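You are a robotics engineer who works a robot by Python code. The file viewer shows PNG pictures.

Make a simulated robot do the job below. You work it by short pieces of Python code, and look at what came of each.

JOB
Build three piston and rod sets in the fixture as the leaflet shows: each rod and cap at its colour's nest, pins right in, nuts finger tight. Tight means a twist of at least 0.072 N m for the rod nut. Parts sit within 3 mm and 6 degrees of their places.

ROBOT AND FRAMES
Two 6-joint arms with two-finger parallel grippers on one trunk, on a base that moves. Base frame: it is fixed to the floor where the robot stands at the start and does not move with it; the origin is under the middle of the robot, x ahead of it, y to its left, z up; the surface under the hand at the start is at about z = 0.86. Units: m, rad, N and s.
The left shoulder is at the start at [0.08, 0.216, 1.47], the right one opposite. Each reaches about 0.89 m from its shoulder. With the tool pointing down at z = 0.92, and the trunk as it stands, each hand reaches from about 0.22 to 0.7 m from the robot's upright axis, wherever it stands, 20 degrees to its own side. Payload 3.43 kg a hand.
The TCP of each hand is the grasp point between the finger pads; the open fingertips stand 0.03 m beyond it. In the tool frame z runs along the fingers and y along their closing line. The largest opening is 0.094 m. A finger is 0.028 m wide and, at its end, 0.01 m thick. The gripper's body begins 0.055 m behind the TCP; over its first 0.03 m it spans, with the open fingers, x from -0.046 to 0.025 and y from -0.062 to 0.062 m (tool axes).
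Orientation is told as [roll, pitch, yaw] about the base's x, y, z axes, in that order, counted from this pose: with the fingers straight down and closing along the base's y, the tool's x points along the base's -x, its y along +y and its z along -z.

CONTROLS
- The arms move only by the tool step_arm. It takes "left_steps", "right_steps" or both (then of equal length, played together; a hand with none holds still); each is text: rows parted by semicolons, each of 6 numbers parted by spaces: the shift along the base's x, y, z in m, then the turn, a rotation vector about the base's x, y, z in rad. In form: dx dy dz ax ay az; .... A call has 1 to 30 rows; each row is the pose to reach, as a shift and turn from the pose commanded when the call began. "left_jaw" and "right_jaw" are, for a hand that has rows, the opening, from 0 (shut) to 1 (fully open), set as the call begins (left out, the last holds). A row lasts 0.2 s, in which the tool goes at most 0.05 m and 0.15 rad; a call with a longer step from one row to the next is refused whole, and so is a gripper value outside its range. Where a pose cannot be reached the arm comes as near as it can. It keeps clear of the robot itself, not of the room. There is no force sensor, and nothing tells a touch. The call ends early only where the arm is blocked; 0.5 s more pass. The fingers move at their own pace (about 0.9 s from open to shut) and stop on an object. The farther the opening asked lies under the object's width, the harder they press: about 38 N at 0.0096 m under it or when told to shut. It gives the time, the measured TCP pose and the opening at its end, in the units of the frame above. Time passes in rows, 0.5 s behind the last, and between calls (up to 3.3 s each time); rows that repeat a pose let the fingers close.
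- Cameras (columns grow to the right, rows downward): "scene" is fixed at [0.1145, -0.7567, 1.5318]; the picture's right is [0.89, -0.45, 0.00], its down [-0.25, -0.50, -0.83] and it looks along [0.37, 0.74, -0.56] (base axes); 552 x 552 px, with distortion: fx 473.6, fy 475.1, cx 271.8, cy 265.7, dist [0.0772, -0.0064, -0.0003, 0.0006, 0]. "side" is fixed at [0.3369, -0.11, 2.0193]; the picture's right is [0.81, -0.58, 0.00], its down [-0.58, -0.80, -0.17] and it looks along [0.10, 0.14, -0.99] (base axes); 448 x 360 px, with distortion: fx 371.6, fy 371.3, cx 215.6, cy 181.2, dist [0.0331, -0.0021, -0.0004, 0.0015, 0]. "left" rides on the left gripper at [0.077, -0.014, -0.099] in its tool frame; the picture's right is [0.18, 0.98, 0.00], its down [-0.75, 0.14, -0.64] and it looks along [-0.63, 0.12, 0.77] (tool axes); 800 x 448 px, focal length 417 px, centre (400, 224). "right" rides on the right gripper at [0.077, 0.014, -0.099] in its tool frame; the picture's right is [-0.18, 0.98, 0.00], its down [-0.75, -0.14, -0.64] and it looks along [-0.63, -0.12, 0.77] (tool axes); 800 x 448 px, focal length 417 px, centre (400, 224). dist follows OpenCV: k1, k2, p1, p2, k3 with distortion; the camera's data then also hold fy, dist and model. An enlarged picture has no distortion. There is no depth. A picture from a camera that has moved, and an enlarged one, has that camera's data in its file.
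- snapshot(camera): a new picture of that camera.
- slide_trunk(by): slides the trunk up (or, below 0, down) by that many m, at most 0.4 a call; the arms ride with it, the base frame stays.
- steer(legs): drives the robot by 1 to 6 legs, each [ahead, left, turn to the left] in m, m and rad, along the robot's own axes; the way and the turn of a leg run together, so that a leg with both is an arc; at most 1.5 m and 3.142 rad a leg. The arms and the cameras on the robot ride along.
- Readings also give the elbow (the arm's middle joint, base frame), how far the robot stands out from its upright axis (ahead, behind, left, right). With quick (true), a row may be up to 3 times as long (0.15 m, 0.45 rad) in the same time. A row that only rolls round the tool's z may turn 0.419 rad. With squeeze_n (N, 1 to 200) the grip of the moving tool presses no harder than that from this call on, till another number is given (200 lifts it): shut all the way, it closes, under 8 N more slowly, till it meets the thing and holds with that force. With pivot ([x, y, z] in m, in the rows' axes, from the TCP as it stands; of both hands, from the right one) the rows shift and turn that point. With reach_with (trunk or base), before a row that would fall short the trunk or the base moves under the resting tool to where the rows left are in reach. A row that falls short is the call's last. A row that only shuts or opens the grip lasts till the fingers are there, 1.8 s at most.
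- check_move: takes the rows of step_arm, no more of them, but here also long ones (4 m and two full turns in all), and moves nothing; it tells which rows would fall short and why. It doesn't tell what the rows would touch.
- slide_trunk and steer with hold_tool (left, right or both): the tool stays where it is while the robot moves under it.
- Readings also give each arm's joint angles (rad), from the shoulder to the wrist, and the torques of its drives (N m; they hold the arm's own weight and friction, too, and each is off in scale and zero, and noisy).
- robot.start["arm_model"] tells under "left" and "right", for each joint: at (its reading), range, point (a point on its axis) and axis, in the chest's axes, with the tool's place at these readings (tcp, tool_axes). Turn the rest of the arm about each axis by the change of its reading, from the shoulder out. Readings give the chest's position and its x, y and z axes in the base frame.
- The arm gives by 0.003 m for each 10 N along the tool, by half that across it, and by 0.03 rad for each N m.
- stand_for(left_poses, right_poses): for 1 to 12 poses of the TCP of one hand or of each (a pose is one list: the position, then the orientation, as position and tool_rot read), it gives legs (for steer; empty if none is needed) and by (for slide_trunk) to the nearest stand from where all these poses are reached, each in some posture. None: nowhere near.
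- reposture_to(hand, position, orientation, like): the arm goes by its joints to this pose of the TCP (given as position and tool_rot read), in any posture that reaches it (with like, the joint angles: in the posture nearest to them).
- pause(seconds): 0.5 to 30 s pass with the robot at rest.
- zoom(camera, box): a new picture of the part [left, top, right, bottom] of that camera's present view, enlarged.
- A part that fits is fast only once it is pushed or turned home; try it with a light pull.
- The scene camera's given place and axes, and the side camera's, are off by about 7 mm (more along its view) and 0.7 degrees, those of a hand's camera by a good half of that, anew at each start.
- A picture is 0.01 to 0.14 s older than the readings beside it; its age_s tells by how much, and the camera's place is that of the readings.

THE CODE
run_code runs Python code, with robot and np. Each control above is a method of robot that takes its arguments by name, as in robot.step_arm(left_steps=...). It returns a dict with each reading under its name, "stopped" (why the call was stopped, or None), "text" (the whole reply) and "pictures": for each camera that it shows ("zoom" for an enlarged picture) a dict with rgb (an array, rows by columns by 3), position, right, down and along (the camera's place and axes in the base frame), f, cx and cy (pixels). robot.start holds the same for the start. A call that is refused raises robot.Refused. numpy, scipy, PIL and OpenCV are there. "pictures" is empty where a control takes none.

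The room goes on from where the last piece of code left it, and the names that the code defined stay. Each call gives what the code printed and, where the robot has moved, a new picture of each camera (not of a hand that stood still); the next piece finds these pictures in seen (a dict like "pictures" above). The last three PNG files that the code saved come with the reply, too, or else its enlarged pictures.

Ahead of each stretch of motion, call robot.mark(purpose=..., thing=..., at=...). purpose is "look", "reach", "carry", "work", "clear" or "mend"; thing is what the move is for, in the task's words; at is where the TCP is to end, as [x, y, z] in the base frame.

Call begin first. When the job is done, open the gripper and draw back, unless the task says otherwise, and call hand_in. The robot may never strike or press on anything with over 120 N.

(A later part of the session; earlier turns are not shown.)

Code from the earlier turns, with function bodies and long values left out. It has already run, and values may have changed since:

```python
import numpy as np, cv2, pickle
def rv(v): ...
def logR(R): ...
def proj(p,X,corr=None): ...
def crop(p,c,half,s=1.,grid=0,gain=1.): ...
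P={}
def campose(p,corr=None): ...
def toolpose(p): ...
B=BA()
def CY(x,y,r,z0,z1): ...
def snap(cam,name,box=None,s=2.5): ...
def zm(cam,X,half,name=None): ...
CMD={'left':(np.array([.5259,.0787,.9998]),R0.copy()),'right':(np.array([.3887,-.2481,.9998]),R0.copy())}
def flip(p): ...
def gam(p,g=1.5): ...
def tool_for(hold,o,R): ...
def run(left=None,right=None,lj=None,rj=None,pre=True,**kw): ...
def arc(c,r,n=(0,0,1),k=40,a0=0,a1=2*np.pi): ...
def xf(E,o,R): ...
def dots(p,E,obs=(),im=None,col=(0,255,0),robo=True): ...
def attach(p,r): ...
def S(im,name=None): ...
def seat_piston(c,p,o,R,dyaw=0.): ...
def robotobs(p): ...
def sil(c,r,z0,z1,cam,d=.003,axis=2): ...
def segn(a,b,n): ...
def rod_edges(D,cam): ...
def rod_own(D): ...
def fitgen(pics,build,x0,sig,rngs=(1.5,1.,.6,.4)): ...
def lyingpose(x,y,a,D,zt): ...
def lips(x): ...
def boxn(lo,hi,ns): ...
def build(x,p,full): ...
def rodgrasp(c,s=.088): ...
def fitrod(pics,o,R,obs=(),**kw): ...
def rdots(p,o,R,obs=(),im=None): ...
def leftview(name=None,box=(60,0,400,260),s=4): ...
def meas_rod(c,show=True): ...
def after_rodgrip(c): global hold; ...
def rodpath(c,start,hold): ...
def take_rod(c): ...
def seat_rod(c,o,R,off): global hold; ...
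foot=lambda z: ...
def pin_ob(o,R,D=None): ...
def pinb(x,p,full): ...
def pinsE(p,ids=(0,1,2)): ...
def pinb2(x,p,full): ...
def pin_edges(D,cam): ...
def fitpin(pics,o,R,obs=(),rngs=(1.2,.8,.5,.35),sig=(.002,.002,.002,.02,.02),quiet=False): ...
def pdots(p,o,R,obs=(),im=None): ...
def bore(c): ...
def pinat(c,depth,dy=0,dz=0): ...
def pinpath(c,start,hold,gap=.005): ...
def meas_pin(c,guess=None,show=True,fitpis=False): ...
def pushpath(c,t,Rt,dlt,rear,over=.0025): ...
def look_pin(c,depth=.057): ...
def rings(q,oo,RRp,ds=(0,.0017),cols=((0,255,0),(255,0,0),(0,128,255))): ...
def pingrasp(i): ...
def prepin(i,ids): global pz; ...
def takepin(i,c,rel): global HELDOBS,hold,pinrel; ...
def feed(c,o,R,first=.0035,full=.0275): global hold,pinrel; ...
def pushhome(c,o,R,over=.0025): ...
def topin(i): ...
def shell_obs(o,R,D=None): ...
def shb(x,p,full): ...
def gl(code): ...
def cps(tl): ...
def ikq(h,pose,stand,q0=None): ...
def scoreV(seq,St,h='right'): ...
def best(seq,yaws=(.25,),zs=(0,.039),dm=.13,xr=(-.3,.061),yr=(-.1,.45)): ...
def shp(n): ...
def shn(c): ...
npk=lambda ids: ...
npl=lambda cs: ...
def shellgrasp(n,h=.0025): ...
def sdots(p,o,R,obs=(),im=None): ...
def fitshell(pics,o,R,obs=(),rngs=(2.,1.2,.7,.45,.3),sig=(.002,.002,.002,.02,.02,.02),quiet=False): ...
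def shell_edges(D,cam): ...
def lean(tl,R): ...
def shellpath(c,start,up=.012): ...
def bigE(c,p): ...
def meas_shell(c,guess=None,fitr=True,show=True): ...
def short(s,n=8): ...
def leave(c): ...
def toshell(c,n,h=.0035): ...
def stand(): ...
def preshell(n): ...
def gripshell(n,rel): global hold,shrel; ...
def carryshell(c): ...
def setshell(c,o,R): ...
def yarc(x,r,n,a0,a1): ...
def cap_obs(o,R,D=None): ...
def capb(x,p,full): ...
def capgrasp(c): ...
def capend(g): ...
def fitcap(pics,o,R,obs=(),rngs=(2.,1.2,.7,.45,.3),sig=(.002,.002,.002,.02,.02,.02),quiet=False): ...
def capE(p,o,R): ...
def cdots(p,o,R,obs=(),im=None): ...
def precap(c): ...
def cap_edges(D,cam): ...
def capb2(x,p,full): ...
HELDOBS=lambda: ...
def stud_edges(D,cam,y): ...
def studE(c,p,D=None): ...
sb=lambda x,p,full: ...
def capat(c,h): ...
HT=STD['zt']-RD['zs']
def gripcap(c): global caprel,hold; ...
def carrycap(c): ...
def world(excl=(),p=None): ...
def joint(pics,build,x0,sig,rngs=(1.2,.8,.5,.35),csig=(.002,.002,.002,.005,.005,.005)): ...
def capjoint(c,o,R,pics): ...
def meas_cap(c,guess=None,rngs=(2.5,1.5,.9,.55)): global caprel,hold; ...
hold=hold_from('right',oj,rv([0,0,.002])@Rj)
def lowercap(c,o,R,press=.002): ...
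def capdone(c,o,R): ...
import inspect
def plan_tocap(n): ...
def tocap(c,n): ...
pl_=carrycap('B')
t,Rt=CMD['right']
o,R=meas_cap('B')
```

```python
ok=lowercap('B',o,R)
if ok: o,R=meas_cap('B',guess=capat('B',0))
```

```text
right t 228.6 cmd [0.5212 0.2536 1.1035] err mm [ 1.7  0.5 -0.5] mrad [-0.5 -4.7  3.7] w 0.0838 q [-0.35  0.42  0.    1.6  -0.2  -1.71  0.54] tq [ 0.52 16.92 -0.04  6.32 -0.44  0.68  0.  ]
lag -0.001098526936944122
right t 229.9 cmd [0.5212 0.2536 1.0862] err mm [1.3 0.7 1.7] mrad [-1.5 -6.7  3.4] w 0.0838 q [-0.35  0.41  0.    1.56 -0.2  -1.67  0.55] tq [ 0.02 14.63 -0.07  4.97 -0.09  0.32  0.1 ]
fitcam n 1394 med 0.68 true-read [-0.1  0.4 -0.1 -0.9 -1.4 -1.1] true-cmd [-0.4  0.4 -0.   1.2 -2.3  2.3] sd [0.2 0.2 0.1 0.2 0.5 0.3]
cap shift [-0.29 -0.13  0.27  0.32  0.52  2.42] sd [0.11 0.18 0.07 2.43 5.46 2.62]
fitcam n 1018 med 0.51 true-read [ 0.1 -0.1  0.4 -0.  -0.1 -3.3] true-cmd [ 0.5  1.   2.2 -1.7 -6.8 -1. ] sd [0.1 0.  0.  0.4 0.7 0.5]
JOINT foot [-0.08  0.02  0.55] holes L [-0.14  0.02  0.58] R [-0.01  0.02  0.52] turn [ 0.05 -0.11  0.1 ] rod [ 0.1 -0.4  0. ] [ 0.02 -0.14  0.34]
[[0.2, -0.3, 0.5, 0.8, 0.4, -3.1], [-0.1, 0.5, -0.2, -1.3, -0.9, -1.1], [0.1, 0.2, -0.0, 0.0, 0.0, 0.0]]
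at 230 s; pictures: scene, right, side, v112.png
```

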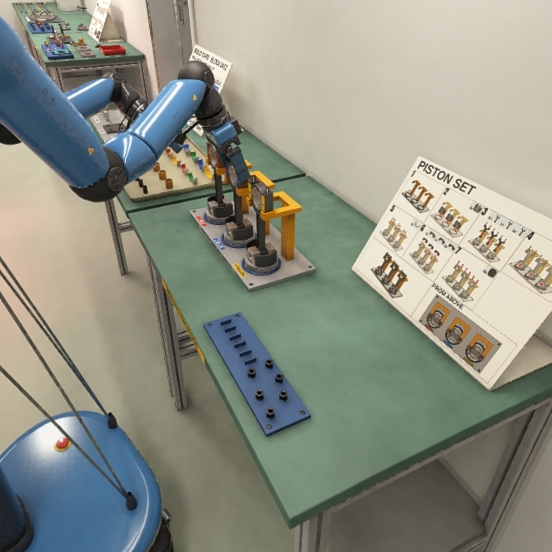

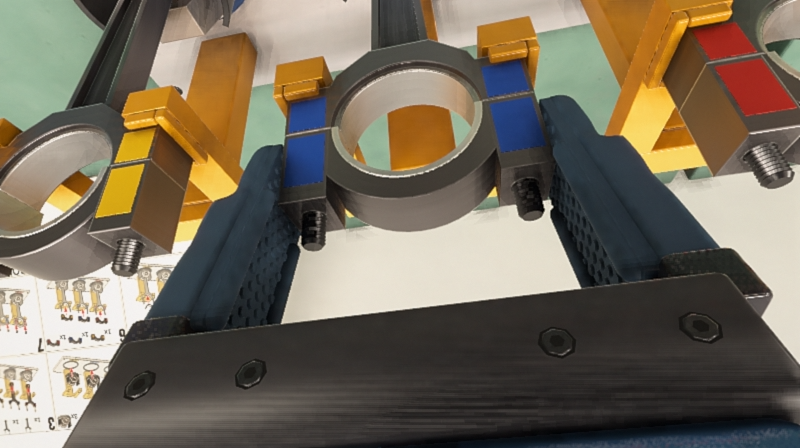

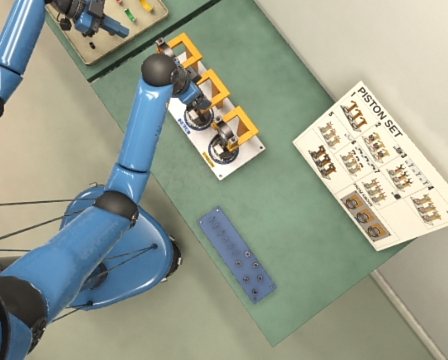

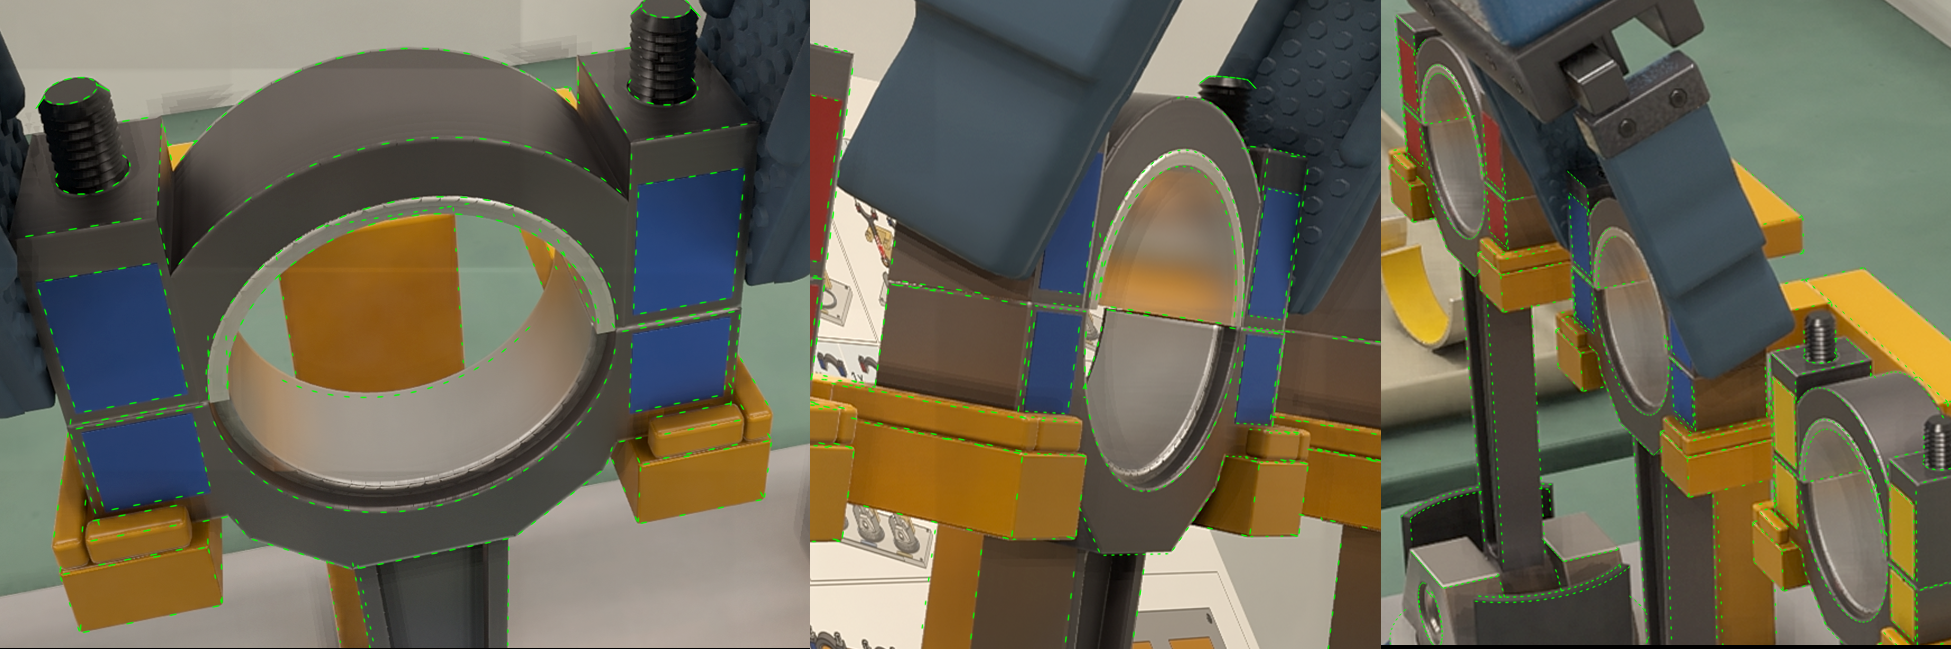

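```python
capdone('B',o,R); tocap('B',None)
print([k for k in P.keys()])
print({k:B.v[k] for k in B.v if k.startswith('n')})
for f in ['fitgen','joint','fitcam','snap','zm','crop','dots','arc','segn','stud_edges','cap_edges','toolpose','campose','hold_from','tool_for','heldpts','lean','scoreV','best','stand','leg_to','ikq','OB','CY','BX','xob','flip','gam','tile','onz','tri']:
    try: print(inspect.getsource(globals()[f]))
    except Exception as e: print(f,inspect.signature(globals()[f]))
```

```text
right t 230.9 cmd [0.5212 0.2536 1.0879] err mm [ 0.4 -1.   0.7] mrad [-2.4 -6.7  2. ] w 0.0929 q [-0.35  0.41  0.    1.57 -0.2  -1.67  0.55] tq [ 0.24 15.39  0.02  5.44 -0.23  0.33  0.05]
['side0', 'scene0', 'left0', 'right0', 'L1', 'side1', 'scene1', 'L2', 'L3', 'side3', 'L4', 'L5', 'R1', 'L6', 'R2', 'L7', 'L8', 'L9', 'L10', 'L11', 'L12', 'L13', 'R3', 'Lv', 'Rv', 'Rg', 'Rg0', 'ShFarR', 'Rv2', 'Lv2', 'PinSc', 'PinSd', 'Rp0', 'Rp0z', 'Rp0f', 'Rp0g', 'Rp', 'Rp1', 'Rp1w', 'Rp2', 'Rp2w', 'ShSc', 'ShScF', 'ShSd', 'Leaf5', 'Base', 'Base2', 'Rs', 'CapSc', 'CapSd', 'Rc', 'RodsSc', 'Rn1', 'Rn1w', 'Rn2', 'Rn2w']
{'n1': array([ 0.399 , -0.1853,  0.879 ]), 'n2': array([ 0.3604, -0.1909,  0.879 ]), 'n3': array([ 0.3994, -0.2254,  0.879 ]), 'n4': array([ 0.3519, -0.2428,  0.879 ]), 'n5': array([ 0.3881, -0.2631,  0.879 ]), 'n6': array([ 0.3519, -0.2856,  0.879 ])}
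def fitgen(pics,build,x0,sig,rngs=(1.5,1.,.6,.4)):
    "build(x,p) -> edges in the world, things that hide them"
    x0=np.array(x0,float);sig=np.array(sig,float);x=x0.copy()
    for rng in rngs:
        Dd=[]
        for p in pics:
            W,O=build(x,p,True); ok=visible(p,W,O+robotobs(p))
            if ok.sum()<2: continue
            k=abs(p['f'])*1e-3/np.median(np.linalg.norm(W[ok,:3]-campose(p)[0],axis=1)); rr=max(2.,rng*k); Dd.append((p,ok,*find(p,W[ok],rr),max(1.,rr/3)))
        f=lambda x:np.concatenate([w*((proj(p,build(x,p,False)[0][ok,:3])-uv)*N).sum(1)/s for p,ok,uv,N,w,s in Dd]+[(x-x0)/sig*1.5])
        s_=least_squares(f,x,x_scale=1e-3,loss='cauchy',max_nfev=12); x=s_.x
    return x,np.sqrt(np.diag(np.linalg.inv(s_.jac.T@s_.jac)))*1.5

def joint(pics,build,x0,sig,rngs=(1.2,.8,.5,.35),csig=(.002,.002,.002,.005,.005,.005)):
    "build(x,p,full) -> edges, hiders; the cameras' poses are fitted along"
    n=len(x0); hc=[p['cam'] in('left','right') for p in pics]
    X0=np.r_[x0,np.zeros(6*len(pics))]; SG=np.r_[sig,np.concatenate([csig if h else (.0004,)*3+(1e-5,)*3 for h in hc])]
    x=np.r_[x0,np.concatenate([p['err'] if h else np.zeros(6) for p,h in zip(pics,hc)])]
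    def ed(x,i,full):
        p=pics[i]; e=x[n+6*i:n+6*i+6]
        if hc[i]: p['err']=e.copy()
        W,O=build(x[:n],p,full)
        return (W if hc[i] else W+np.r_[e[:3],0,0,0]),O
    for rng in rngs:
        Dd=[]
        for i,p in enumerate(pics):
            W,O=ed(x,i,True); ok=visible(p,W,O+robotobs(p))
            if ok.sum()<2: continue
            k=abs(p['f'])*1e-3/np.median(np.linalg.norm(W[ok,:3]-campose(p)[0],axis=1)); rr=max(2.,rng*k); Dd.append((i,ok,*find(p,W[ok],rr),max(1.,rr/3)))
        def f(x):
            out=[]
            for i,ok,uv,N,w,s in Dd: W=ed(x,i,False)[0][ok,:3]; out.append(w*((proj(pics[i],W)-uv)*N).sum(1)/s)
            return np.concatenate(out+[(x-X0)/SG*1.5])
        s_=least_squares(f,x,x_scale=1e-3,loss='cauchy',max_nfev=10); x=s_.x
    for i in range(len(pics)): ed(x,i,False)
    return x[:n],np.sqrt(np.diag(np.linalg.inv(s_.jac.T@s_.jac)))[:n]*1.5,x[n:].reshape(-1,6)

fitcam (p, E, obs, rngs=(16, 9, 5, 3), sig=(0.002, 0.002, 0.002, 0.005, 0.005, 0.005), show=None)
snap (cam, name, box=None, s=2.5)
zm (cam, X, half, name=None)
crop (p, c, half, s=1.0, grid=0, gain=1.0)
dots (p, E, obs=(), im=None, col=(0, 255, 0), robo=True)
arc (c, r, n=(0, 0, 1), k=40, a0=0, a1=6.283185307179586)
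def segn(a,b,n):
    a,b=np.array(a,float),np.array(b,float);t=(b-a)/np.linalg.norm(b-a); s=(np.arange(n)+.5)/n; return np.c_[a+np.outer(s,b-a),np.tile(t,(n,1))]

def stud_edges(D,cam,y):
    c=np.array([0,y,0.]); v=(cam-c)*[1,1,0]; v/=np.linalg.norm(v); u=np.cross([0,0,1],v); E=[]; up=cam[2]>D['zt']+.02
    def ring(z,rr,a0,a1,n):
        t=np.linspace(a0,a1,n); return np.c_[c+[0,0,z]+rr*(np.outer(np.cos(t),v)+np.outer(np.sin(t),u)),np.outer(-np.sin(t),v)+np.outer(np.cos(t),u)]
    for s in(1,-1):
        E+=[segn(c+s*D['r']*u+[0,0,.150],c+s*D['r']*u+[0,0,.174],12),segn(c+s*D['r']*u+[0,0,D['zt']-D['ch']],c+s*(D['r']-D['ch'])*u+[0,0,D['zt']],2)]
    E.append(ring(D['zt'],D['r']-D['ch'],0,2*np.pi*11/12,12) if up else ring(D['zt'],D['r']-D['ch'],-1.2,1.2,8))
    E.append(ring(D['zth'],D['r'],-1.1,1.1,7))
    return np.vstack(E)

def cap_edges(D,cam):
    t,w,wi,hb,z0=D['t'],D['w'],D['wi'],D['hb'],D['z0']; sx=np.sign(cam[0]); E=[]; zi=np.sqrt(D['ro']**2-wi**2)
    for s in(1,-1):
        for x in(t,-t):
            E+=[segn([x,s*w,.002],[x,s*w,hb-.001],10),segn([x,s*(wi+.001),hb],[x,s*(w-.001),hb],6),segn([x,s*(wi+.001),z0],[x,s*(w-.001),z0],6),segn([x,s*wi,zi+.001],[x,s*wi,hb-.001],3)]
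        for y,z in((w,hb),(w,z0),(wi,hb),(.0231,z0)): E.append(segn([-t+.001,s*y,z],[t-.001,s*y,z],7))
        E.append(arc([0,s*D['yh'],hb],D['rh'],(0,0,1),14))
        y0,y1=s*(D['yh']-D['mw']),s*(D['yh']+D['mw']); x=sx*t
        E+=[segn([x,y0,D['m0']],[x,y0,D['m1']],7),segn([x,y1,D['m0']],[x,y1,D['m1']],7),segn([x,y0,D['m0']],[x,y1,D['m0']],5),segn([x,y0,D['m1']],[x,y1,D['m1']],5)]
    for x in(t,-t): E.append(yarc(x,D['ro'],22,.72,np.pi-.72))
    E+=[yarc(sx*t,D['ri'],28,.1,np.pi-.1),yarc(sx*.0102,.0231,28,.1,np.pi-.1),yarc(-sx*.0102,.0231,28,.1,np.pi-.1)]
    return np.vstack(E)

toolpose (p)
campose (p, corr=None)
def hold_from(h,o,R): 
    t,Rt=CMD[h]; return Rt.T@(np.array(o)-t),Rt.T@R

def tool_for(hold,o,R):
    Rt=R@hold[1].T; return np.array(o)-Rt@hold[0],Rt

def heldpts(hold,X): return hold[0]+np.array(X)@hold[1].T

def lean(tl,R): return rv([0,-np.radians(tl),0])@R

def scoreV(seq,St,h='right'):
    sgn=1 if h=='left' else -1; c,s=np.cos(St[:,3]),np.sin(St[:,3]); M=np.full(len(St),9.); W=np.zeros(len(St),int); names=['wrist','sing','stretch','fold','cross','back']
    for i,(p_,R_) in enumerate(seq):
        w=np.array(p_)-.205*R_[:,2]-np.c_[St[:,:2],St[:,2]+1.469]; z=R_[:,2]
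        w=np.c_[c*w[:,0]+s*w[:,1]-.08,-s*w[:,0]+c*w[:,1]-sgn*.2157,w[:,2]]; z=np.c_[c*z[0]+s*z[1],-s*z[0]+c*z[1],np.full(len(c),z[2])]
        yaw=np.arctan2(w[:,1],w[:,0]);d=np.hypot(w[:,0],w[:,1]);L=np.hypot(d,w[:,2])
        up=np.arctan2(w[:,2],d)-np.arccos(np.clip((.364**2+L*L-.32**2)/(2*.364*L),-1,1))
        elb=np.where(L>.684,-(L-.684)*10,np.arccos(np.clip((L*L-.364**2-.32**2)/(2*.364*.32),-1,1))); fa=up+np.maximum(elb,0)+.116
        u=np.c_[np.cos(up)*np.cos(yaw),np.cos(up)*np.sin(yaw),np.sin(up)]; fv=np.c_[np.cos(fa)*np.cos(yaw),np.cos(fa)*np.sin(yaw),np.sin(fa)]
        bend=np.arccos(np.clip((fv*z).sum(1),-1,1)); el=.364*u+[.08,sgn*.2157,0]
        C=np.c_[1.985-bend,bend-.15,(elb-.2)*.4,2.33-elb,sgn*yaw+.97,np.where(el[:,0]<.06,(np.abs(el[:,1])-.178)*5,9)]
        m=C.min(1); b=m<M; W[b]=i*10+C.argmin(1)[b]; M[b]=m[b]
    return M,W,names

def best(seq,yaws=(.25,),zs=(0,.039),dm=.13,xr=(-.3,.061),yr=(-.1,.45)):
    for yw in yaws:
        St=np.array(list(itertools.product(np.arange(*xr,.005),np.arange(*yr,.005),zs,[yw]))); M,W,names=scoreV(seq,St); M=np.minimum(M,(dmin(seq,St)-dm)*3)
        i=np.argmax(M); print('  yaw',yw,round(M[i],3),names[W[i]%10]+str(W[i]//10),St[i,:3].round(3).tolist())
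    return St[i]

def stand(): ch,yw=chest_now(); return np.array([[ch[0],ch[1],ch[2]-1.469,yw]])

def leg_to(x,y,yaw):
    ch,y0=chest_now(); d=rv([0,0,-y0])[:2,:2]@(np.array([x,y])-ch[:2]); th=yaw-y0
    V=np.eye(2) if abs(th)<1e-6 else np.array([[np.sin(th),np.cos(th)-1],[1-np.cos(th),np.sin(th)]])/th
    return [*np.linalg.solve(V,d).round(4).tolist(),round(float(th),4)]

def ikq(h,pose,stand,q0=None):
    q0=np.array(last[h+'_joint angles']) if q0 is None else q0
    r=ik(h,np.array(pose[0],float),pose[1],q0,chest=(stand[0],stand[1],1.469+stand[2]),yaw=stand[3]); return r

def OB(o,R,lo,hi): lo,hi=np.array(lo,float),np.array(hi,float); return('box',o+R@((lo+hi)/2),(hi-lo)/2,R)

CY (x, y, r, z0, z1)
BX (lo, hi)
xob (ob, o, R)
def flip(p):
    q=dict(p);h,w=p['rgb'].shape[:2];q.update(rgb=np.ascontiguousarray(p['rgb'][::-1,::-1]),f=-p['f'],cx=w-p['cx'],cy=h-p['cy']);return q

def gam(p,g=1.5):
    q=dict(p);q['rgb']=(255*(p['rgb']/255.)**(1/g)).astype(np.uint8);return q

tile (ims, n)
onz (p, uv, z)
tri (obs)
at 231 s; pictures: scene, right, side
```

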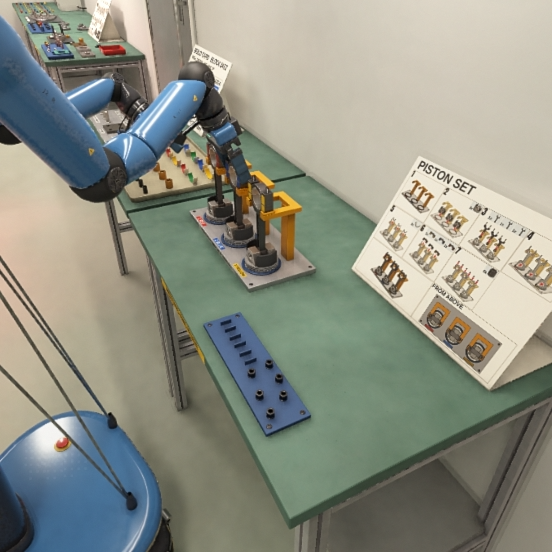

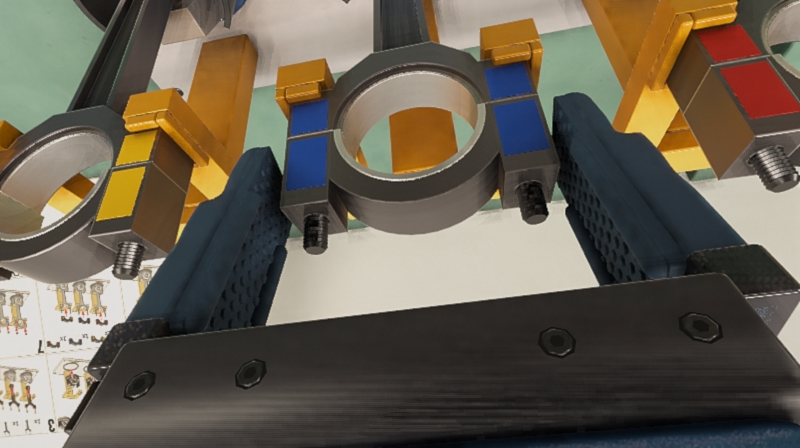

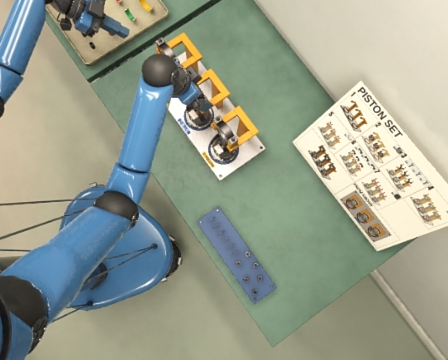

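```python
a=snap('scene','NutSc',[232,345,312,425],6) if False else None
ns=zm('scene',np.array([.376,-.236,.874]),.075,'NutSc'); nd=zm('side',np.array([.376,-.236,.874]),.075,'NutSd')
print(ns['rgb'].shape,nd['rgb'].shape)
S(np.hstack([cv2.resize(gam(ns,1.4)['rgb'],(900,900)),cv2.resize(gam(nd,1.4)['rgb'],(900,900))]))
lf=snap('scene','Leaf7',[400,195,552,390],6); S(lf['rgb'])
S(flip(gam(P['Rn1'],1.5))['rgb'])
```

```text
(552, 552, 3) (358, 448, 3)
at 231 s; pictures: v113.png, v114.png, v115.png
```

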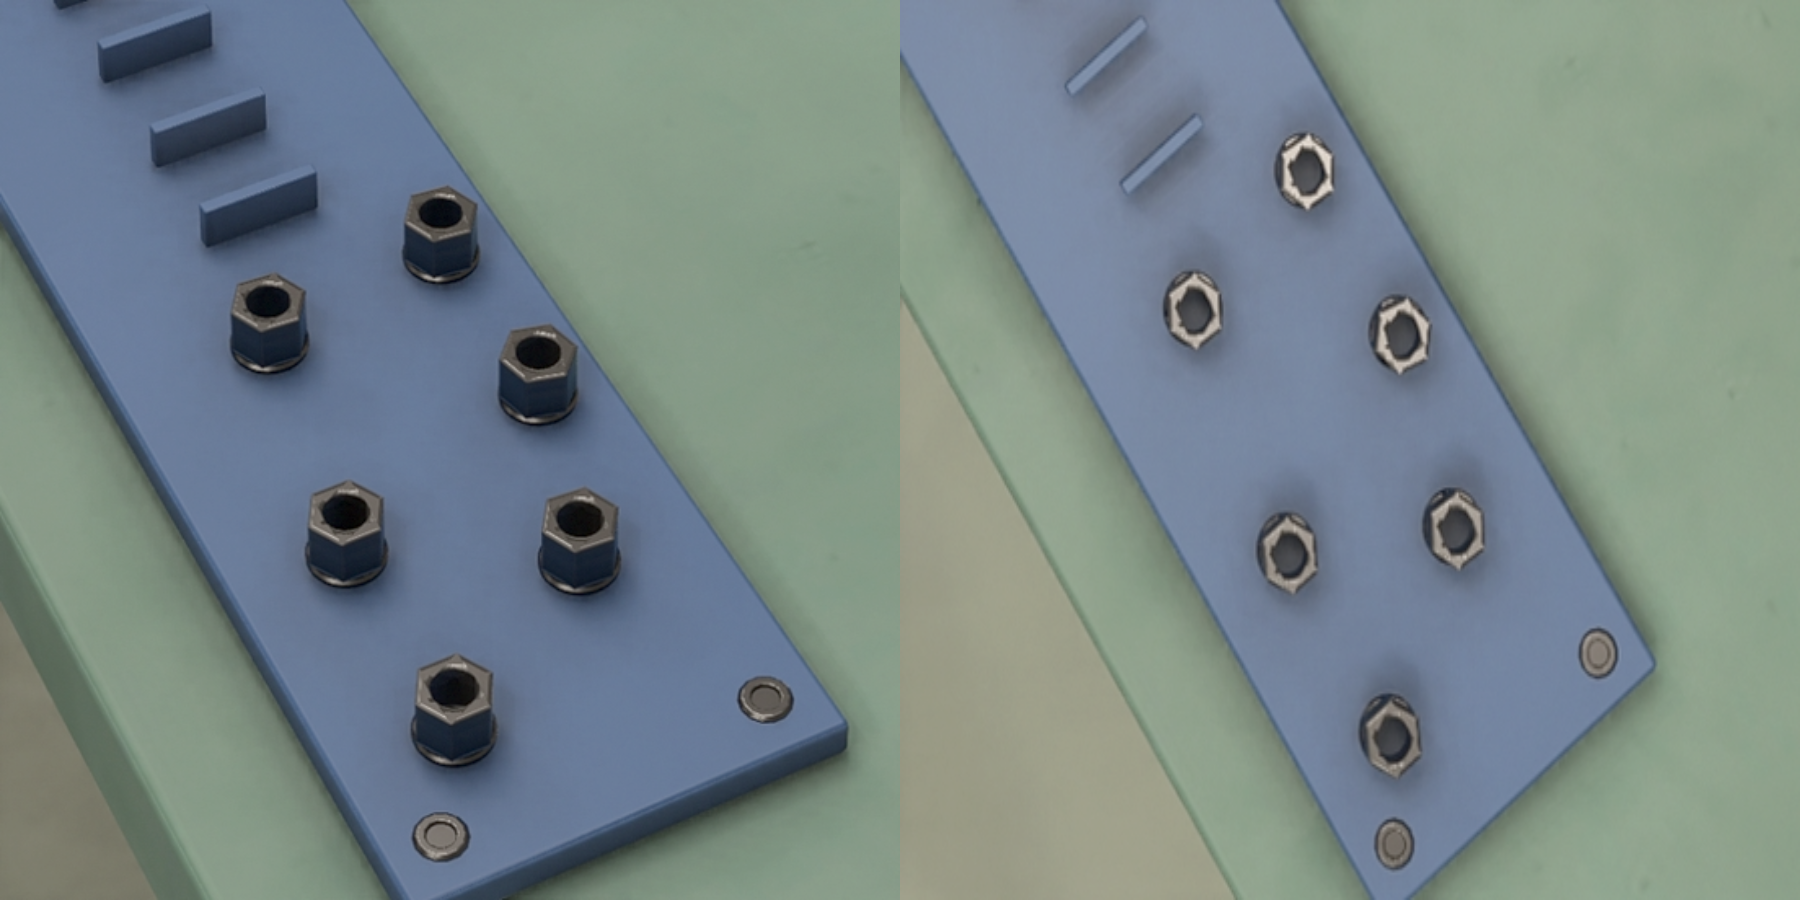

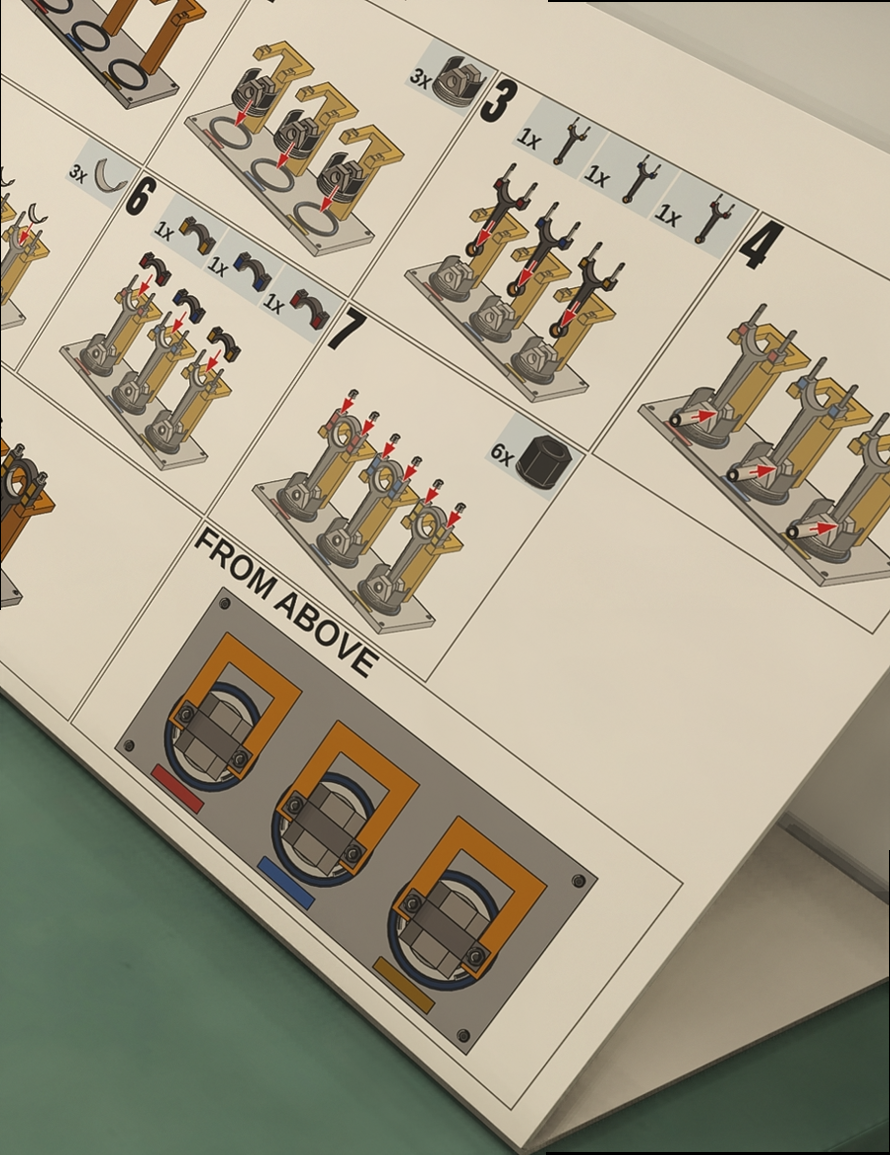

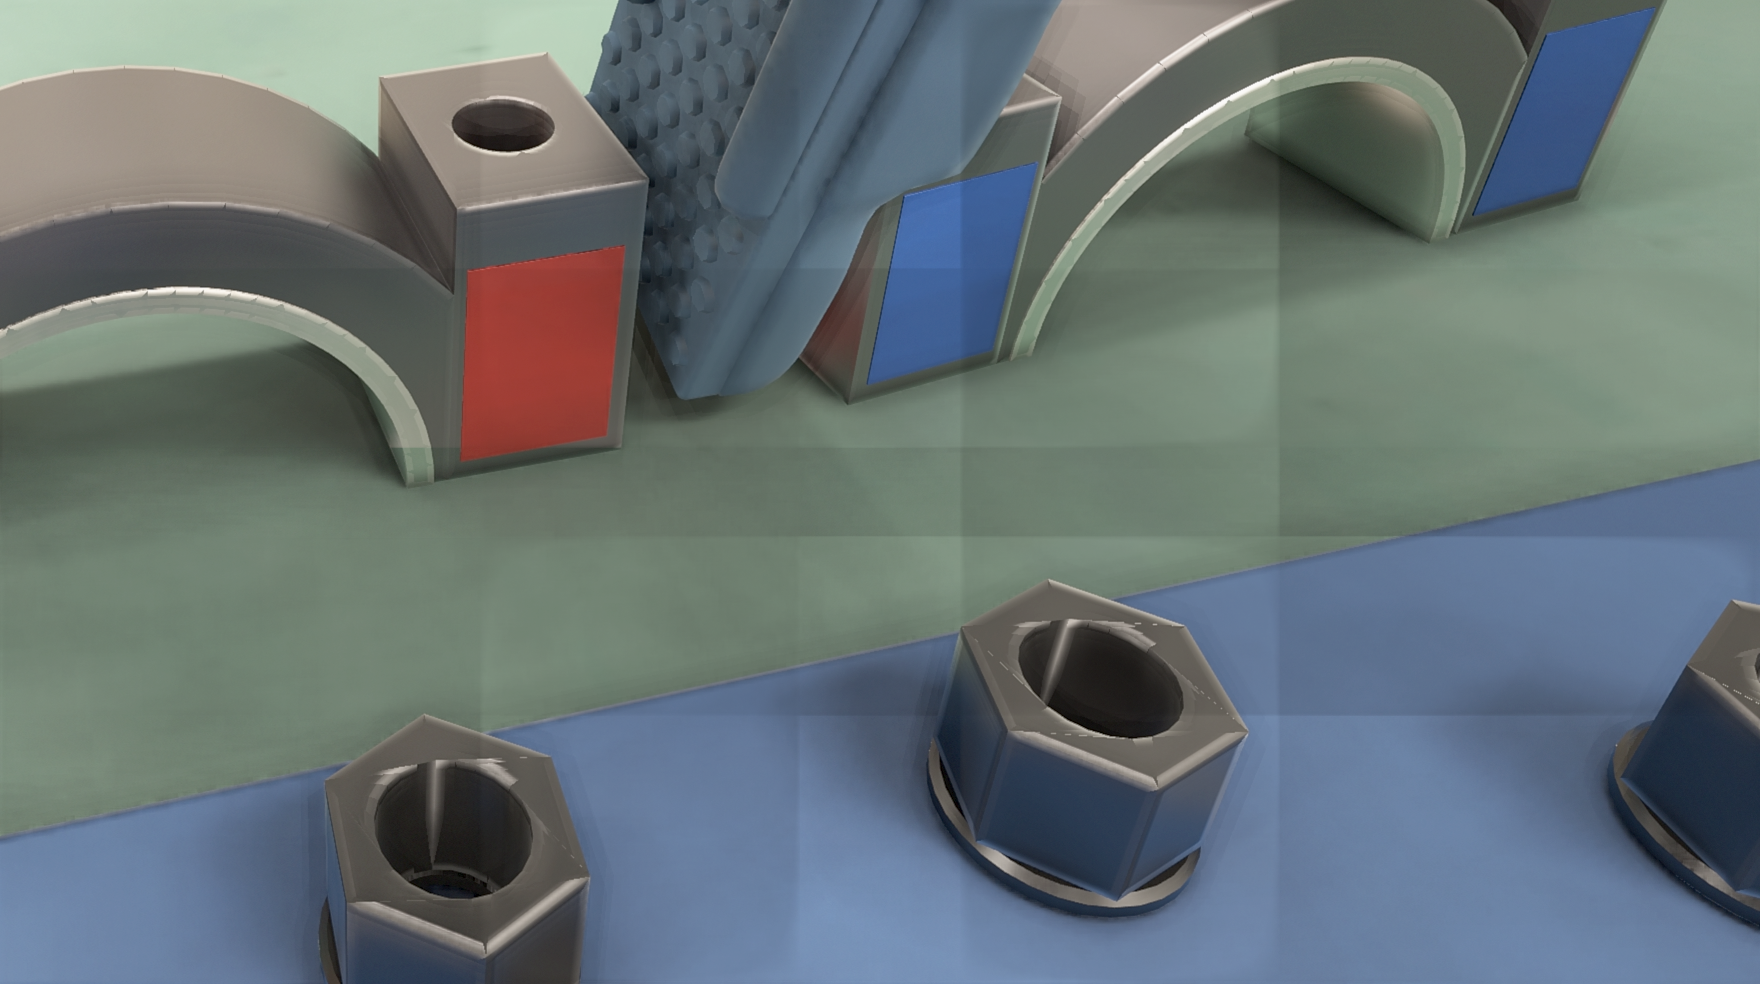

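```python
ND=dict(af=.013,h=.013,rh=.0041,rf=.0077,tf=.0012)
def nut_edges(D,cam,hole=True):
    "edges in the nut's frame (origin: middle of its foot, x to a corner) that a camera at cam sees"
    rc=D['af']/np.sqrt(3); a=np.arange(7)*np.pi/3; C=np.c_[rc*np.cos(a),rc*np.sin(a),np.full(7,D['h'])]; E=[]
    nf=np.c_[np.cos(a[:6]+np.pi/6),np.sin(a[:6]+np.pi/6),np.zeros(6)]; fv=((cam-(C[:6]+C[1:])/2)*nf).sum(1)>0; up=cam[2]>D['h']
    for i in range(6):
        d=(C[i+1]-C[i])*.12
        if up or fv[i]: E.append(segn(C[i]+d,C[i+1]-d,5))
        if fv[i]!=fv[i-1]: E.append(segn(C[i]*[1,1,0]+[0,0,D['tf']+.002],C[i]-[0,0,.0008],7))
    if up and hole: E.append(arc([0,0,D['h']],D['rh'],(0,0,1),16))
    az=np.arctan2(cam[1],cam[0]); t=az+np.linspace(-1.45,1.45,17)
    if cam[2]<0: t=az+np.linspace(-np.pi,np.pi,30)
    E.append(np.c_[D['rf']*np.cos(t),D['rf']*np.sin(t),0*t,-np.sin(t),np.cos(t),0*t])
    return np.vstack(E)
def nutE(p,o,R,D=None): return xf(nut_edges(D or ND,R.T@(campose(p)[0]-o)),o,R)
Rz=lambda a: rv([0,0,a])
NL={k:(np.r_[B.v[k][:2],.866],Rz(0.)) for k in ['n1','n2','n3','n4','n5','n6']}
def shownuts(names,half=None):
    ims=[]
    for nm in names:
        p=P[nm]; q=gam(p,1.4)
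        if p['cam']=='right': q=flip(q)
        E=np.vstack([nutE(p,*NL[k]) for k in NL]); uv=proj(q,E[:,:3]); h,w=q['rgb'].shape[:2]
        lo=np.clip(uv.min(0)-30,0,[w,h]); hi=np.clip(uv.max(0)+30,0,[w,h]); hf=(hi-lo)/2; s=min(900/(2*hf[1]),1100/(2*hf[0]))
        ims.append(dots(crop(q,(lo+hi)/2,tuple(hf.astype(int)),s),E))
    h=max(i.shape[0] for i in ims); S(np.hstack([np.pad(i,((0,h-i.shape[0]),(0,0),(0,0))) for i in ims]))
for nm in ['Rp1','Rp1w','Rp2','Rp2w','Rn1','Rn1w','Rp0','Rp0f']: print(nm,P[nm]['rgb'].shape,P[nm].get('err'),toolpose(P[nm])[0].round(3))
shownuts(['NutSc','NutSd']); shownuts(['Rn1','Rp2w']); shownuts(['Rp1w','Rp2'])
```

```text
Rp1 (800, 1900, 3) [ 0.0009 -0.      0.     -0.0006  0.0067 -0.0013] [ 0.338 -0.1    0.902]
Rp1w (960, 1560, 3) [0. 0. 0. 0. 0. 0.] [ 0.337 -0.1    0.902]
Rp2 (800, 1900, 3) [ 0.0013 -0.0002  0.0004 -0.      0.0051 -0.002 ] [ 0.339 -0.15   0.901]
Rp2w (1020, 1800, 3) [0. 0. 0. 0. 0. 0.] [ 0.338 -0.15   0.901]
Rn1 (984, 1760, 3) [0. 0. 0. 0. 0. 0.] [ 0.447 -0.175  0.895]
Rn1w (896, 1600, 3) [0. 0. 0. 0. 0. 0.] [ 0.447 -0.175  0.895]
Rp0 (896, 1600, 3) [0. 0. 0. 0. 0. 0.] [ 0.341 -0.051  0.902]
Rp0f (800, 1200, 3) [-0.0008  0.0014 -0.0006  0.0007 -0.0032 -0.0057] [ 0.34  -0.05   0.901]
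picture scaled by 0.9099181073703366
picture scaled by 0.9095043201455207
at 231 s; pictures: v116.png, v117.png, v118.png
```

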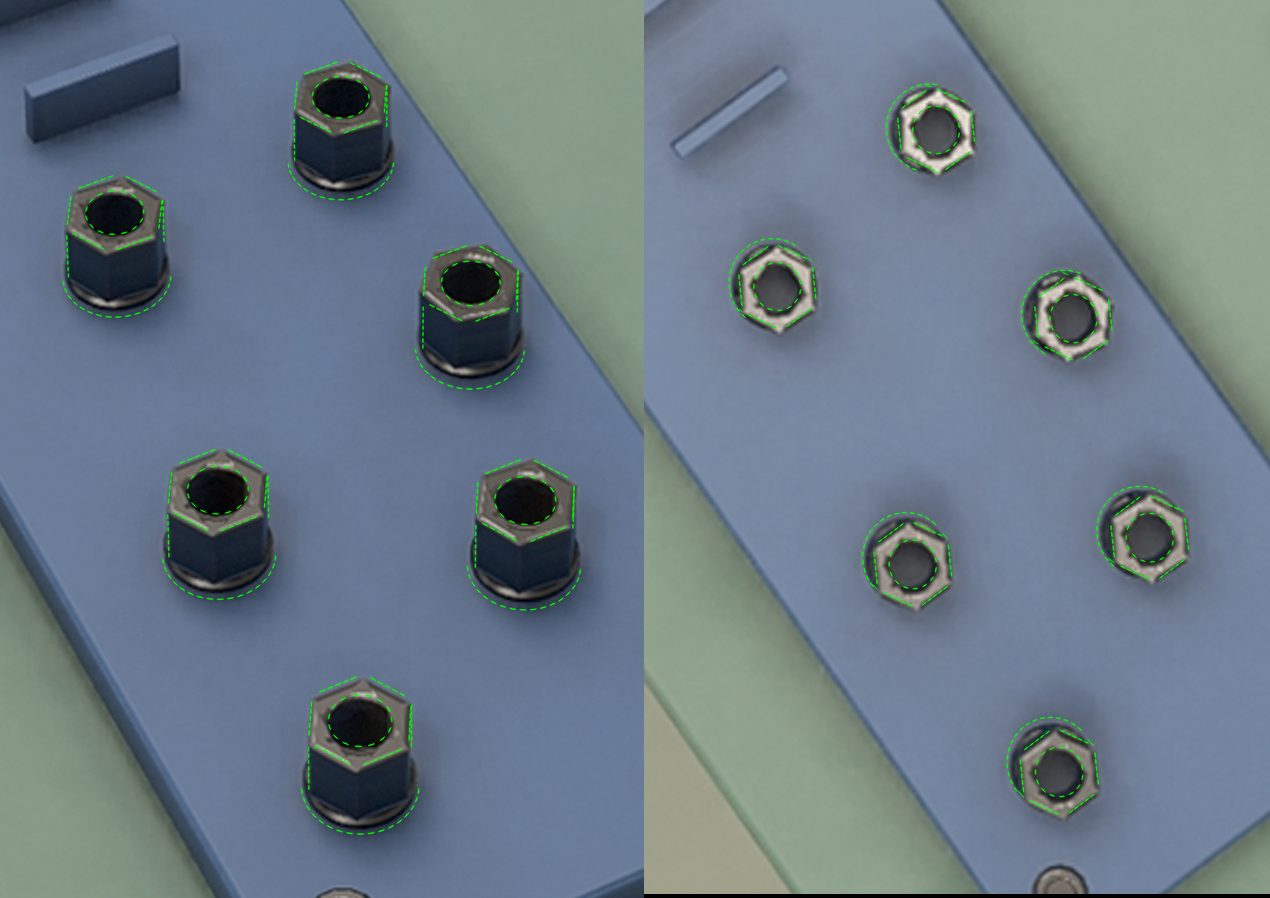

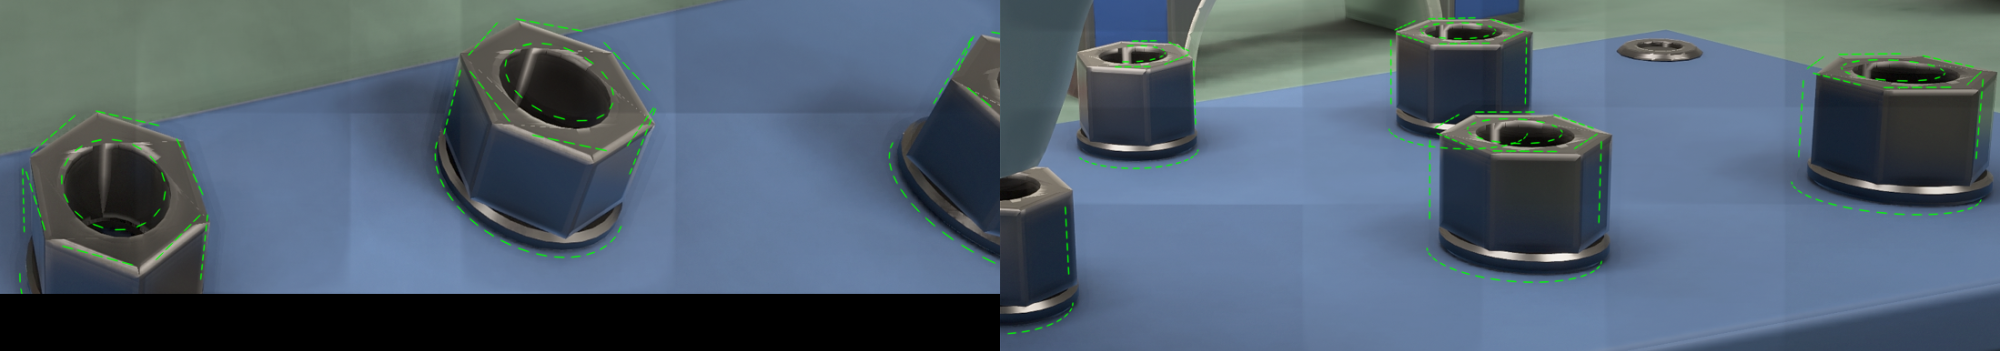

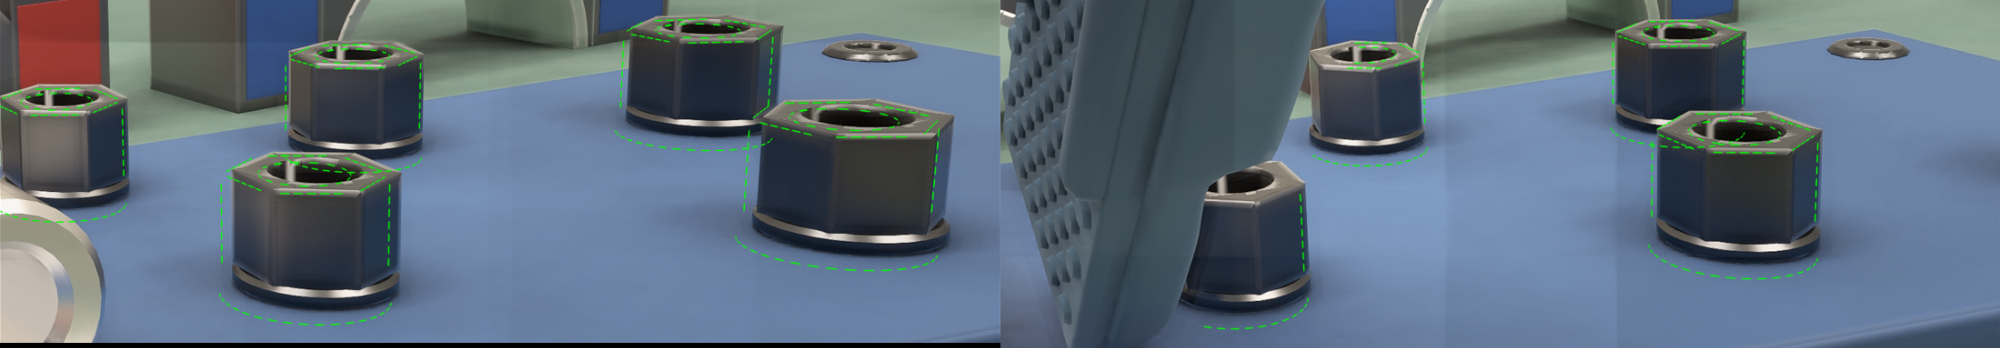

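```python
NK=list(NL); pics=[P[n] for n in ['NutSc','NutSd','Rn1','Rp1w','Rp2w']]
def unpack(x):
    D=dict(af=x[0],h=x[1],rh=x[2],rf=x[3],tf=.0015); L={k:(np.r_[x[5+3*i:7+3*i],x[4]],Rz(x[7+3*i]*20)) for i,k in enumerate(NK)}; return D,L
x0=np.r_[.013,.0113,.0041,.0075,.8675,np.concatenate([np.r_[NL[k][0][:2],a/20] for k,a in zip(NK,[0,0,-.08,0,0,0])])]
D0,L0=unpack(x0); cam0={id(p):{k:L0[k][1].T@(campose(p)[0]-L0[k][0]) for k in NK} for p in pics}
def build(x,p,full):
    D,L=unpack(x); E=np.vstack([xf(nut_edges(D,cam0[id(p)][k]),*L[k]) for k in NK])
    return E,([CY(*L[k][0][:2],.0058,L[k][0][2],L[k][0][2]+.0105) for k in NK] if full else [])
import time; t0=time.time()
x,sd,ce=joint(pics,build,x0,np.r_[.0005,.001,.0003,.0005,.001,[.001,.001,.01]*6],rngs=(1.6,1.1,.7,.45,.3),csig=(.0015,.0015,.0015,.004,.004,.004))
ND,NL=unpack(x); print(time.time()-t0,{k:round(v*1000,2) for k,v in ND.items()},x[4],(1000*sd[:5]).round(2)); print((1000*ce).round(1))
for k in NK: print(k,NL[k][0].round(4),np.degrees(logR(NL[k][1])[2]).round(1))
shownuts(['NutSc','NutSd']); shownuts(['Rn1']); shownuts(['Rp1w','Rp2w'])
```

```text
59.108755588531494 {'af': np.float64(12.9), 'h': np.float64(10.57), 'rh': np.float64(4.24), 'rf': np.float64(7.46), 'tf': 1.5} 0.867986421612004 [0.03 0.03 0.02 0.03 0.96]
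[[ 0.  -0.1  0.6 -0.  -0.   0. ]
 [-0.1 -0.1 -0.1  0.   0.   0. ]
 [ 0.2 -0.2 -0.  -0.1  5.1 -1.8]
 [ 0.9 -0.  -1.  -0.1  2.  -0.6]
 [ 0.7  0.2 -0.3 -0.4  1.5 -1.1]]
n1 [ 0.399  -0.1857  0.868 ] -6.9
n2 [ 0.3601 -0.1914  0.868 ] -4.2
n3 [ 0.3994 -0.2252  0.868 ] -13.3
n4 [ 0.3515 -0.2431  0.868 ] -1.0
n5 [ 0.3881 -0.2633  0.868 ] -3.1
n6 [ 0.3515 -0.2861  0.868 ] -0.5
picture scaled by 0.9095043201455207
at 231 s; pictures: v119.png, v120.png, v121.png
```

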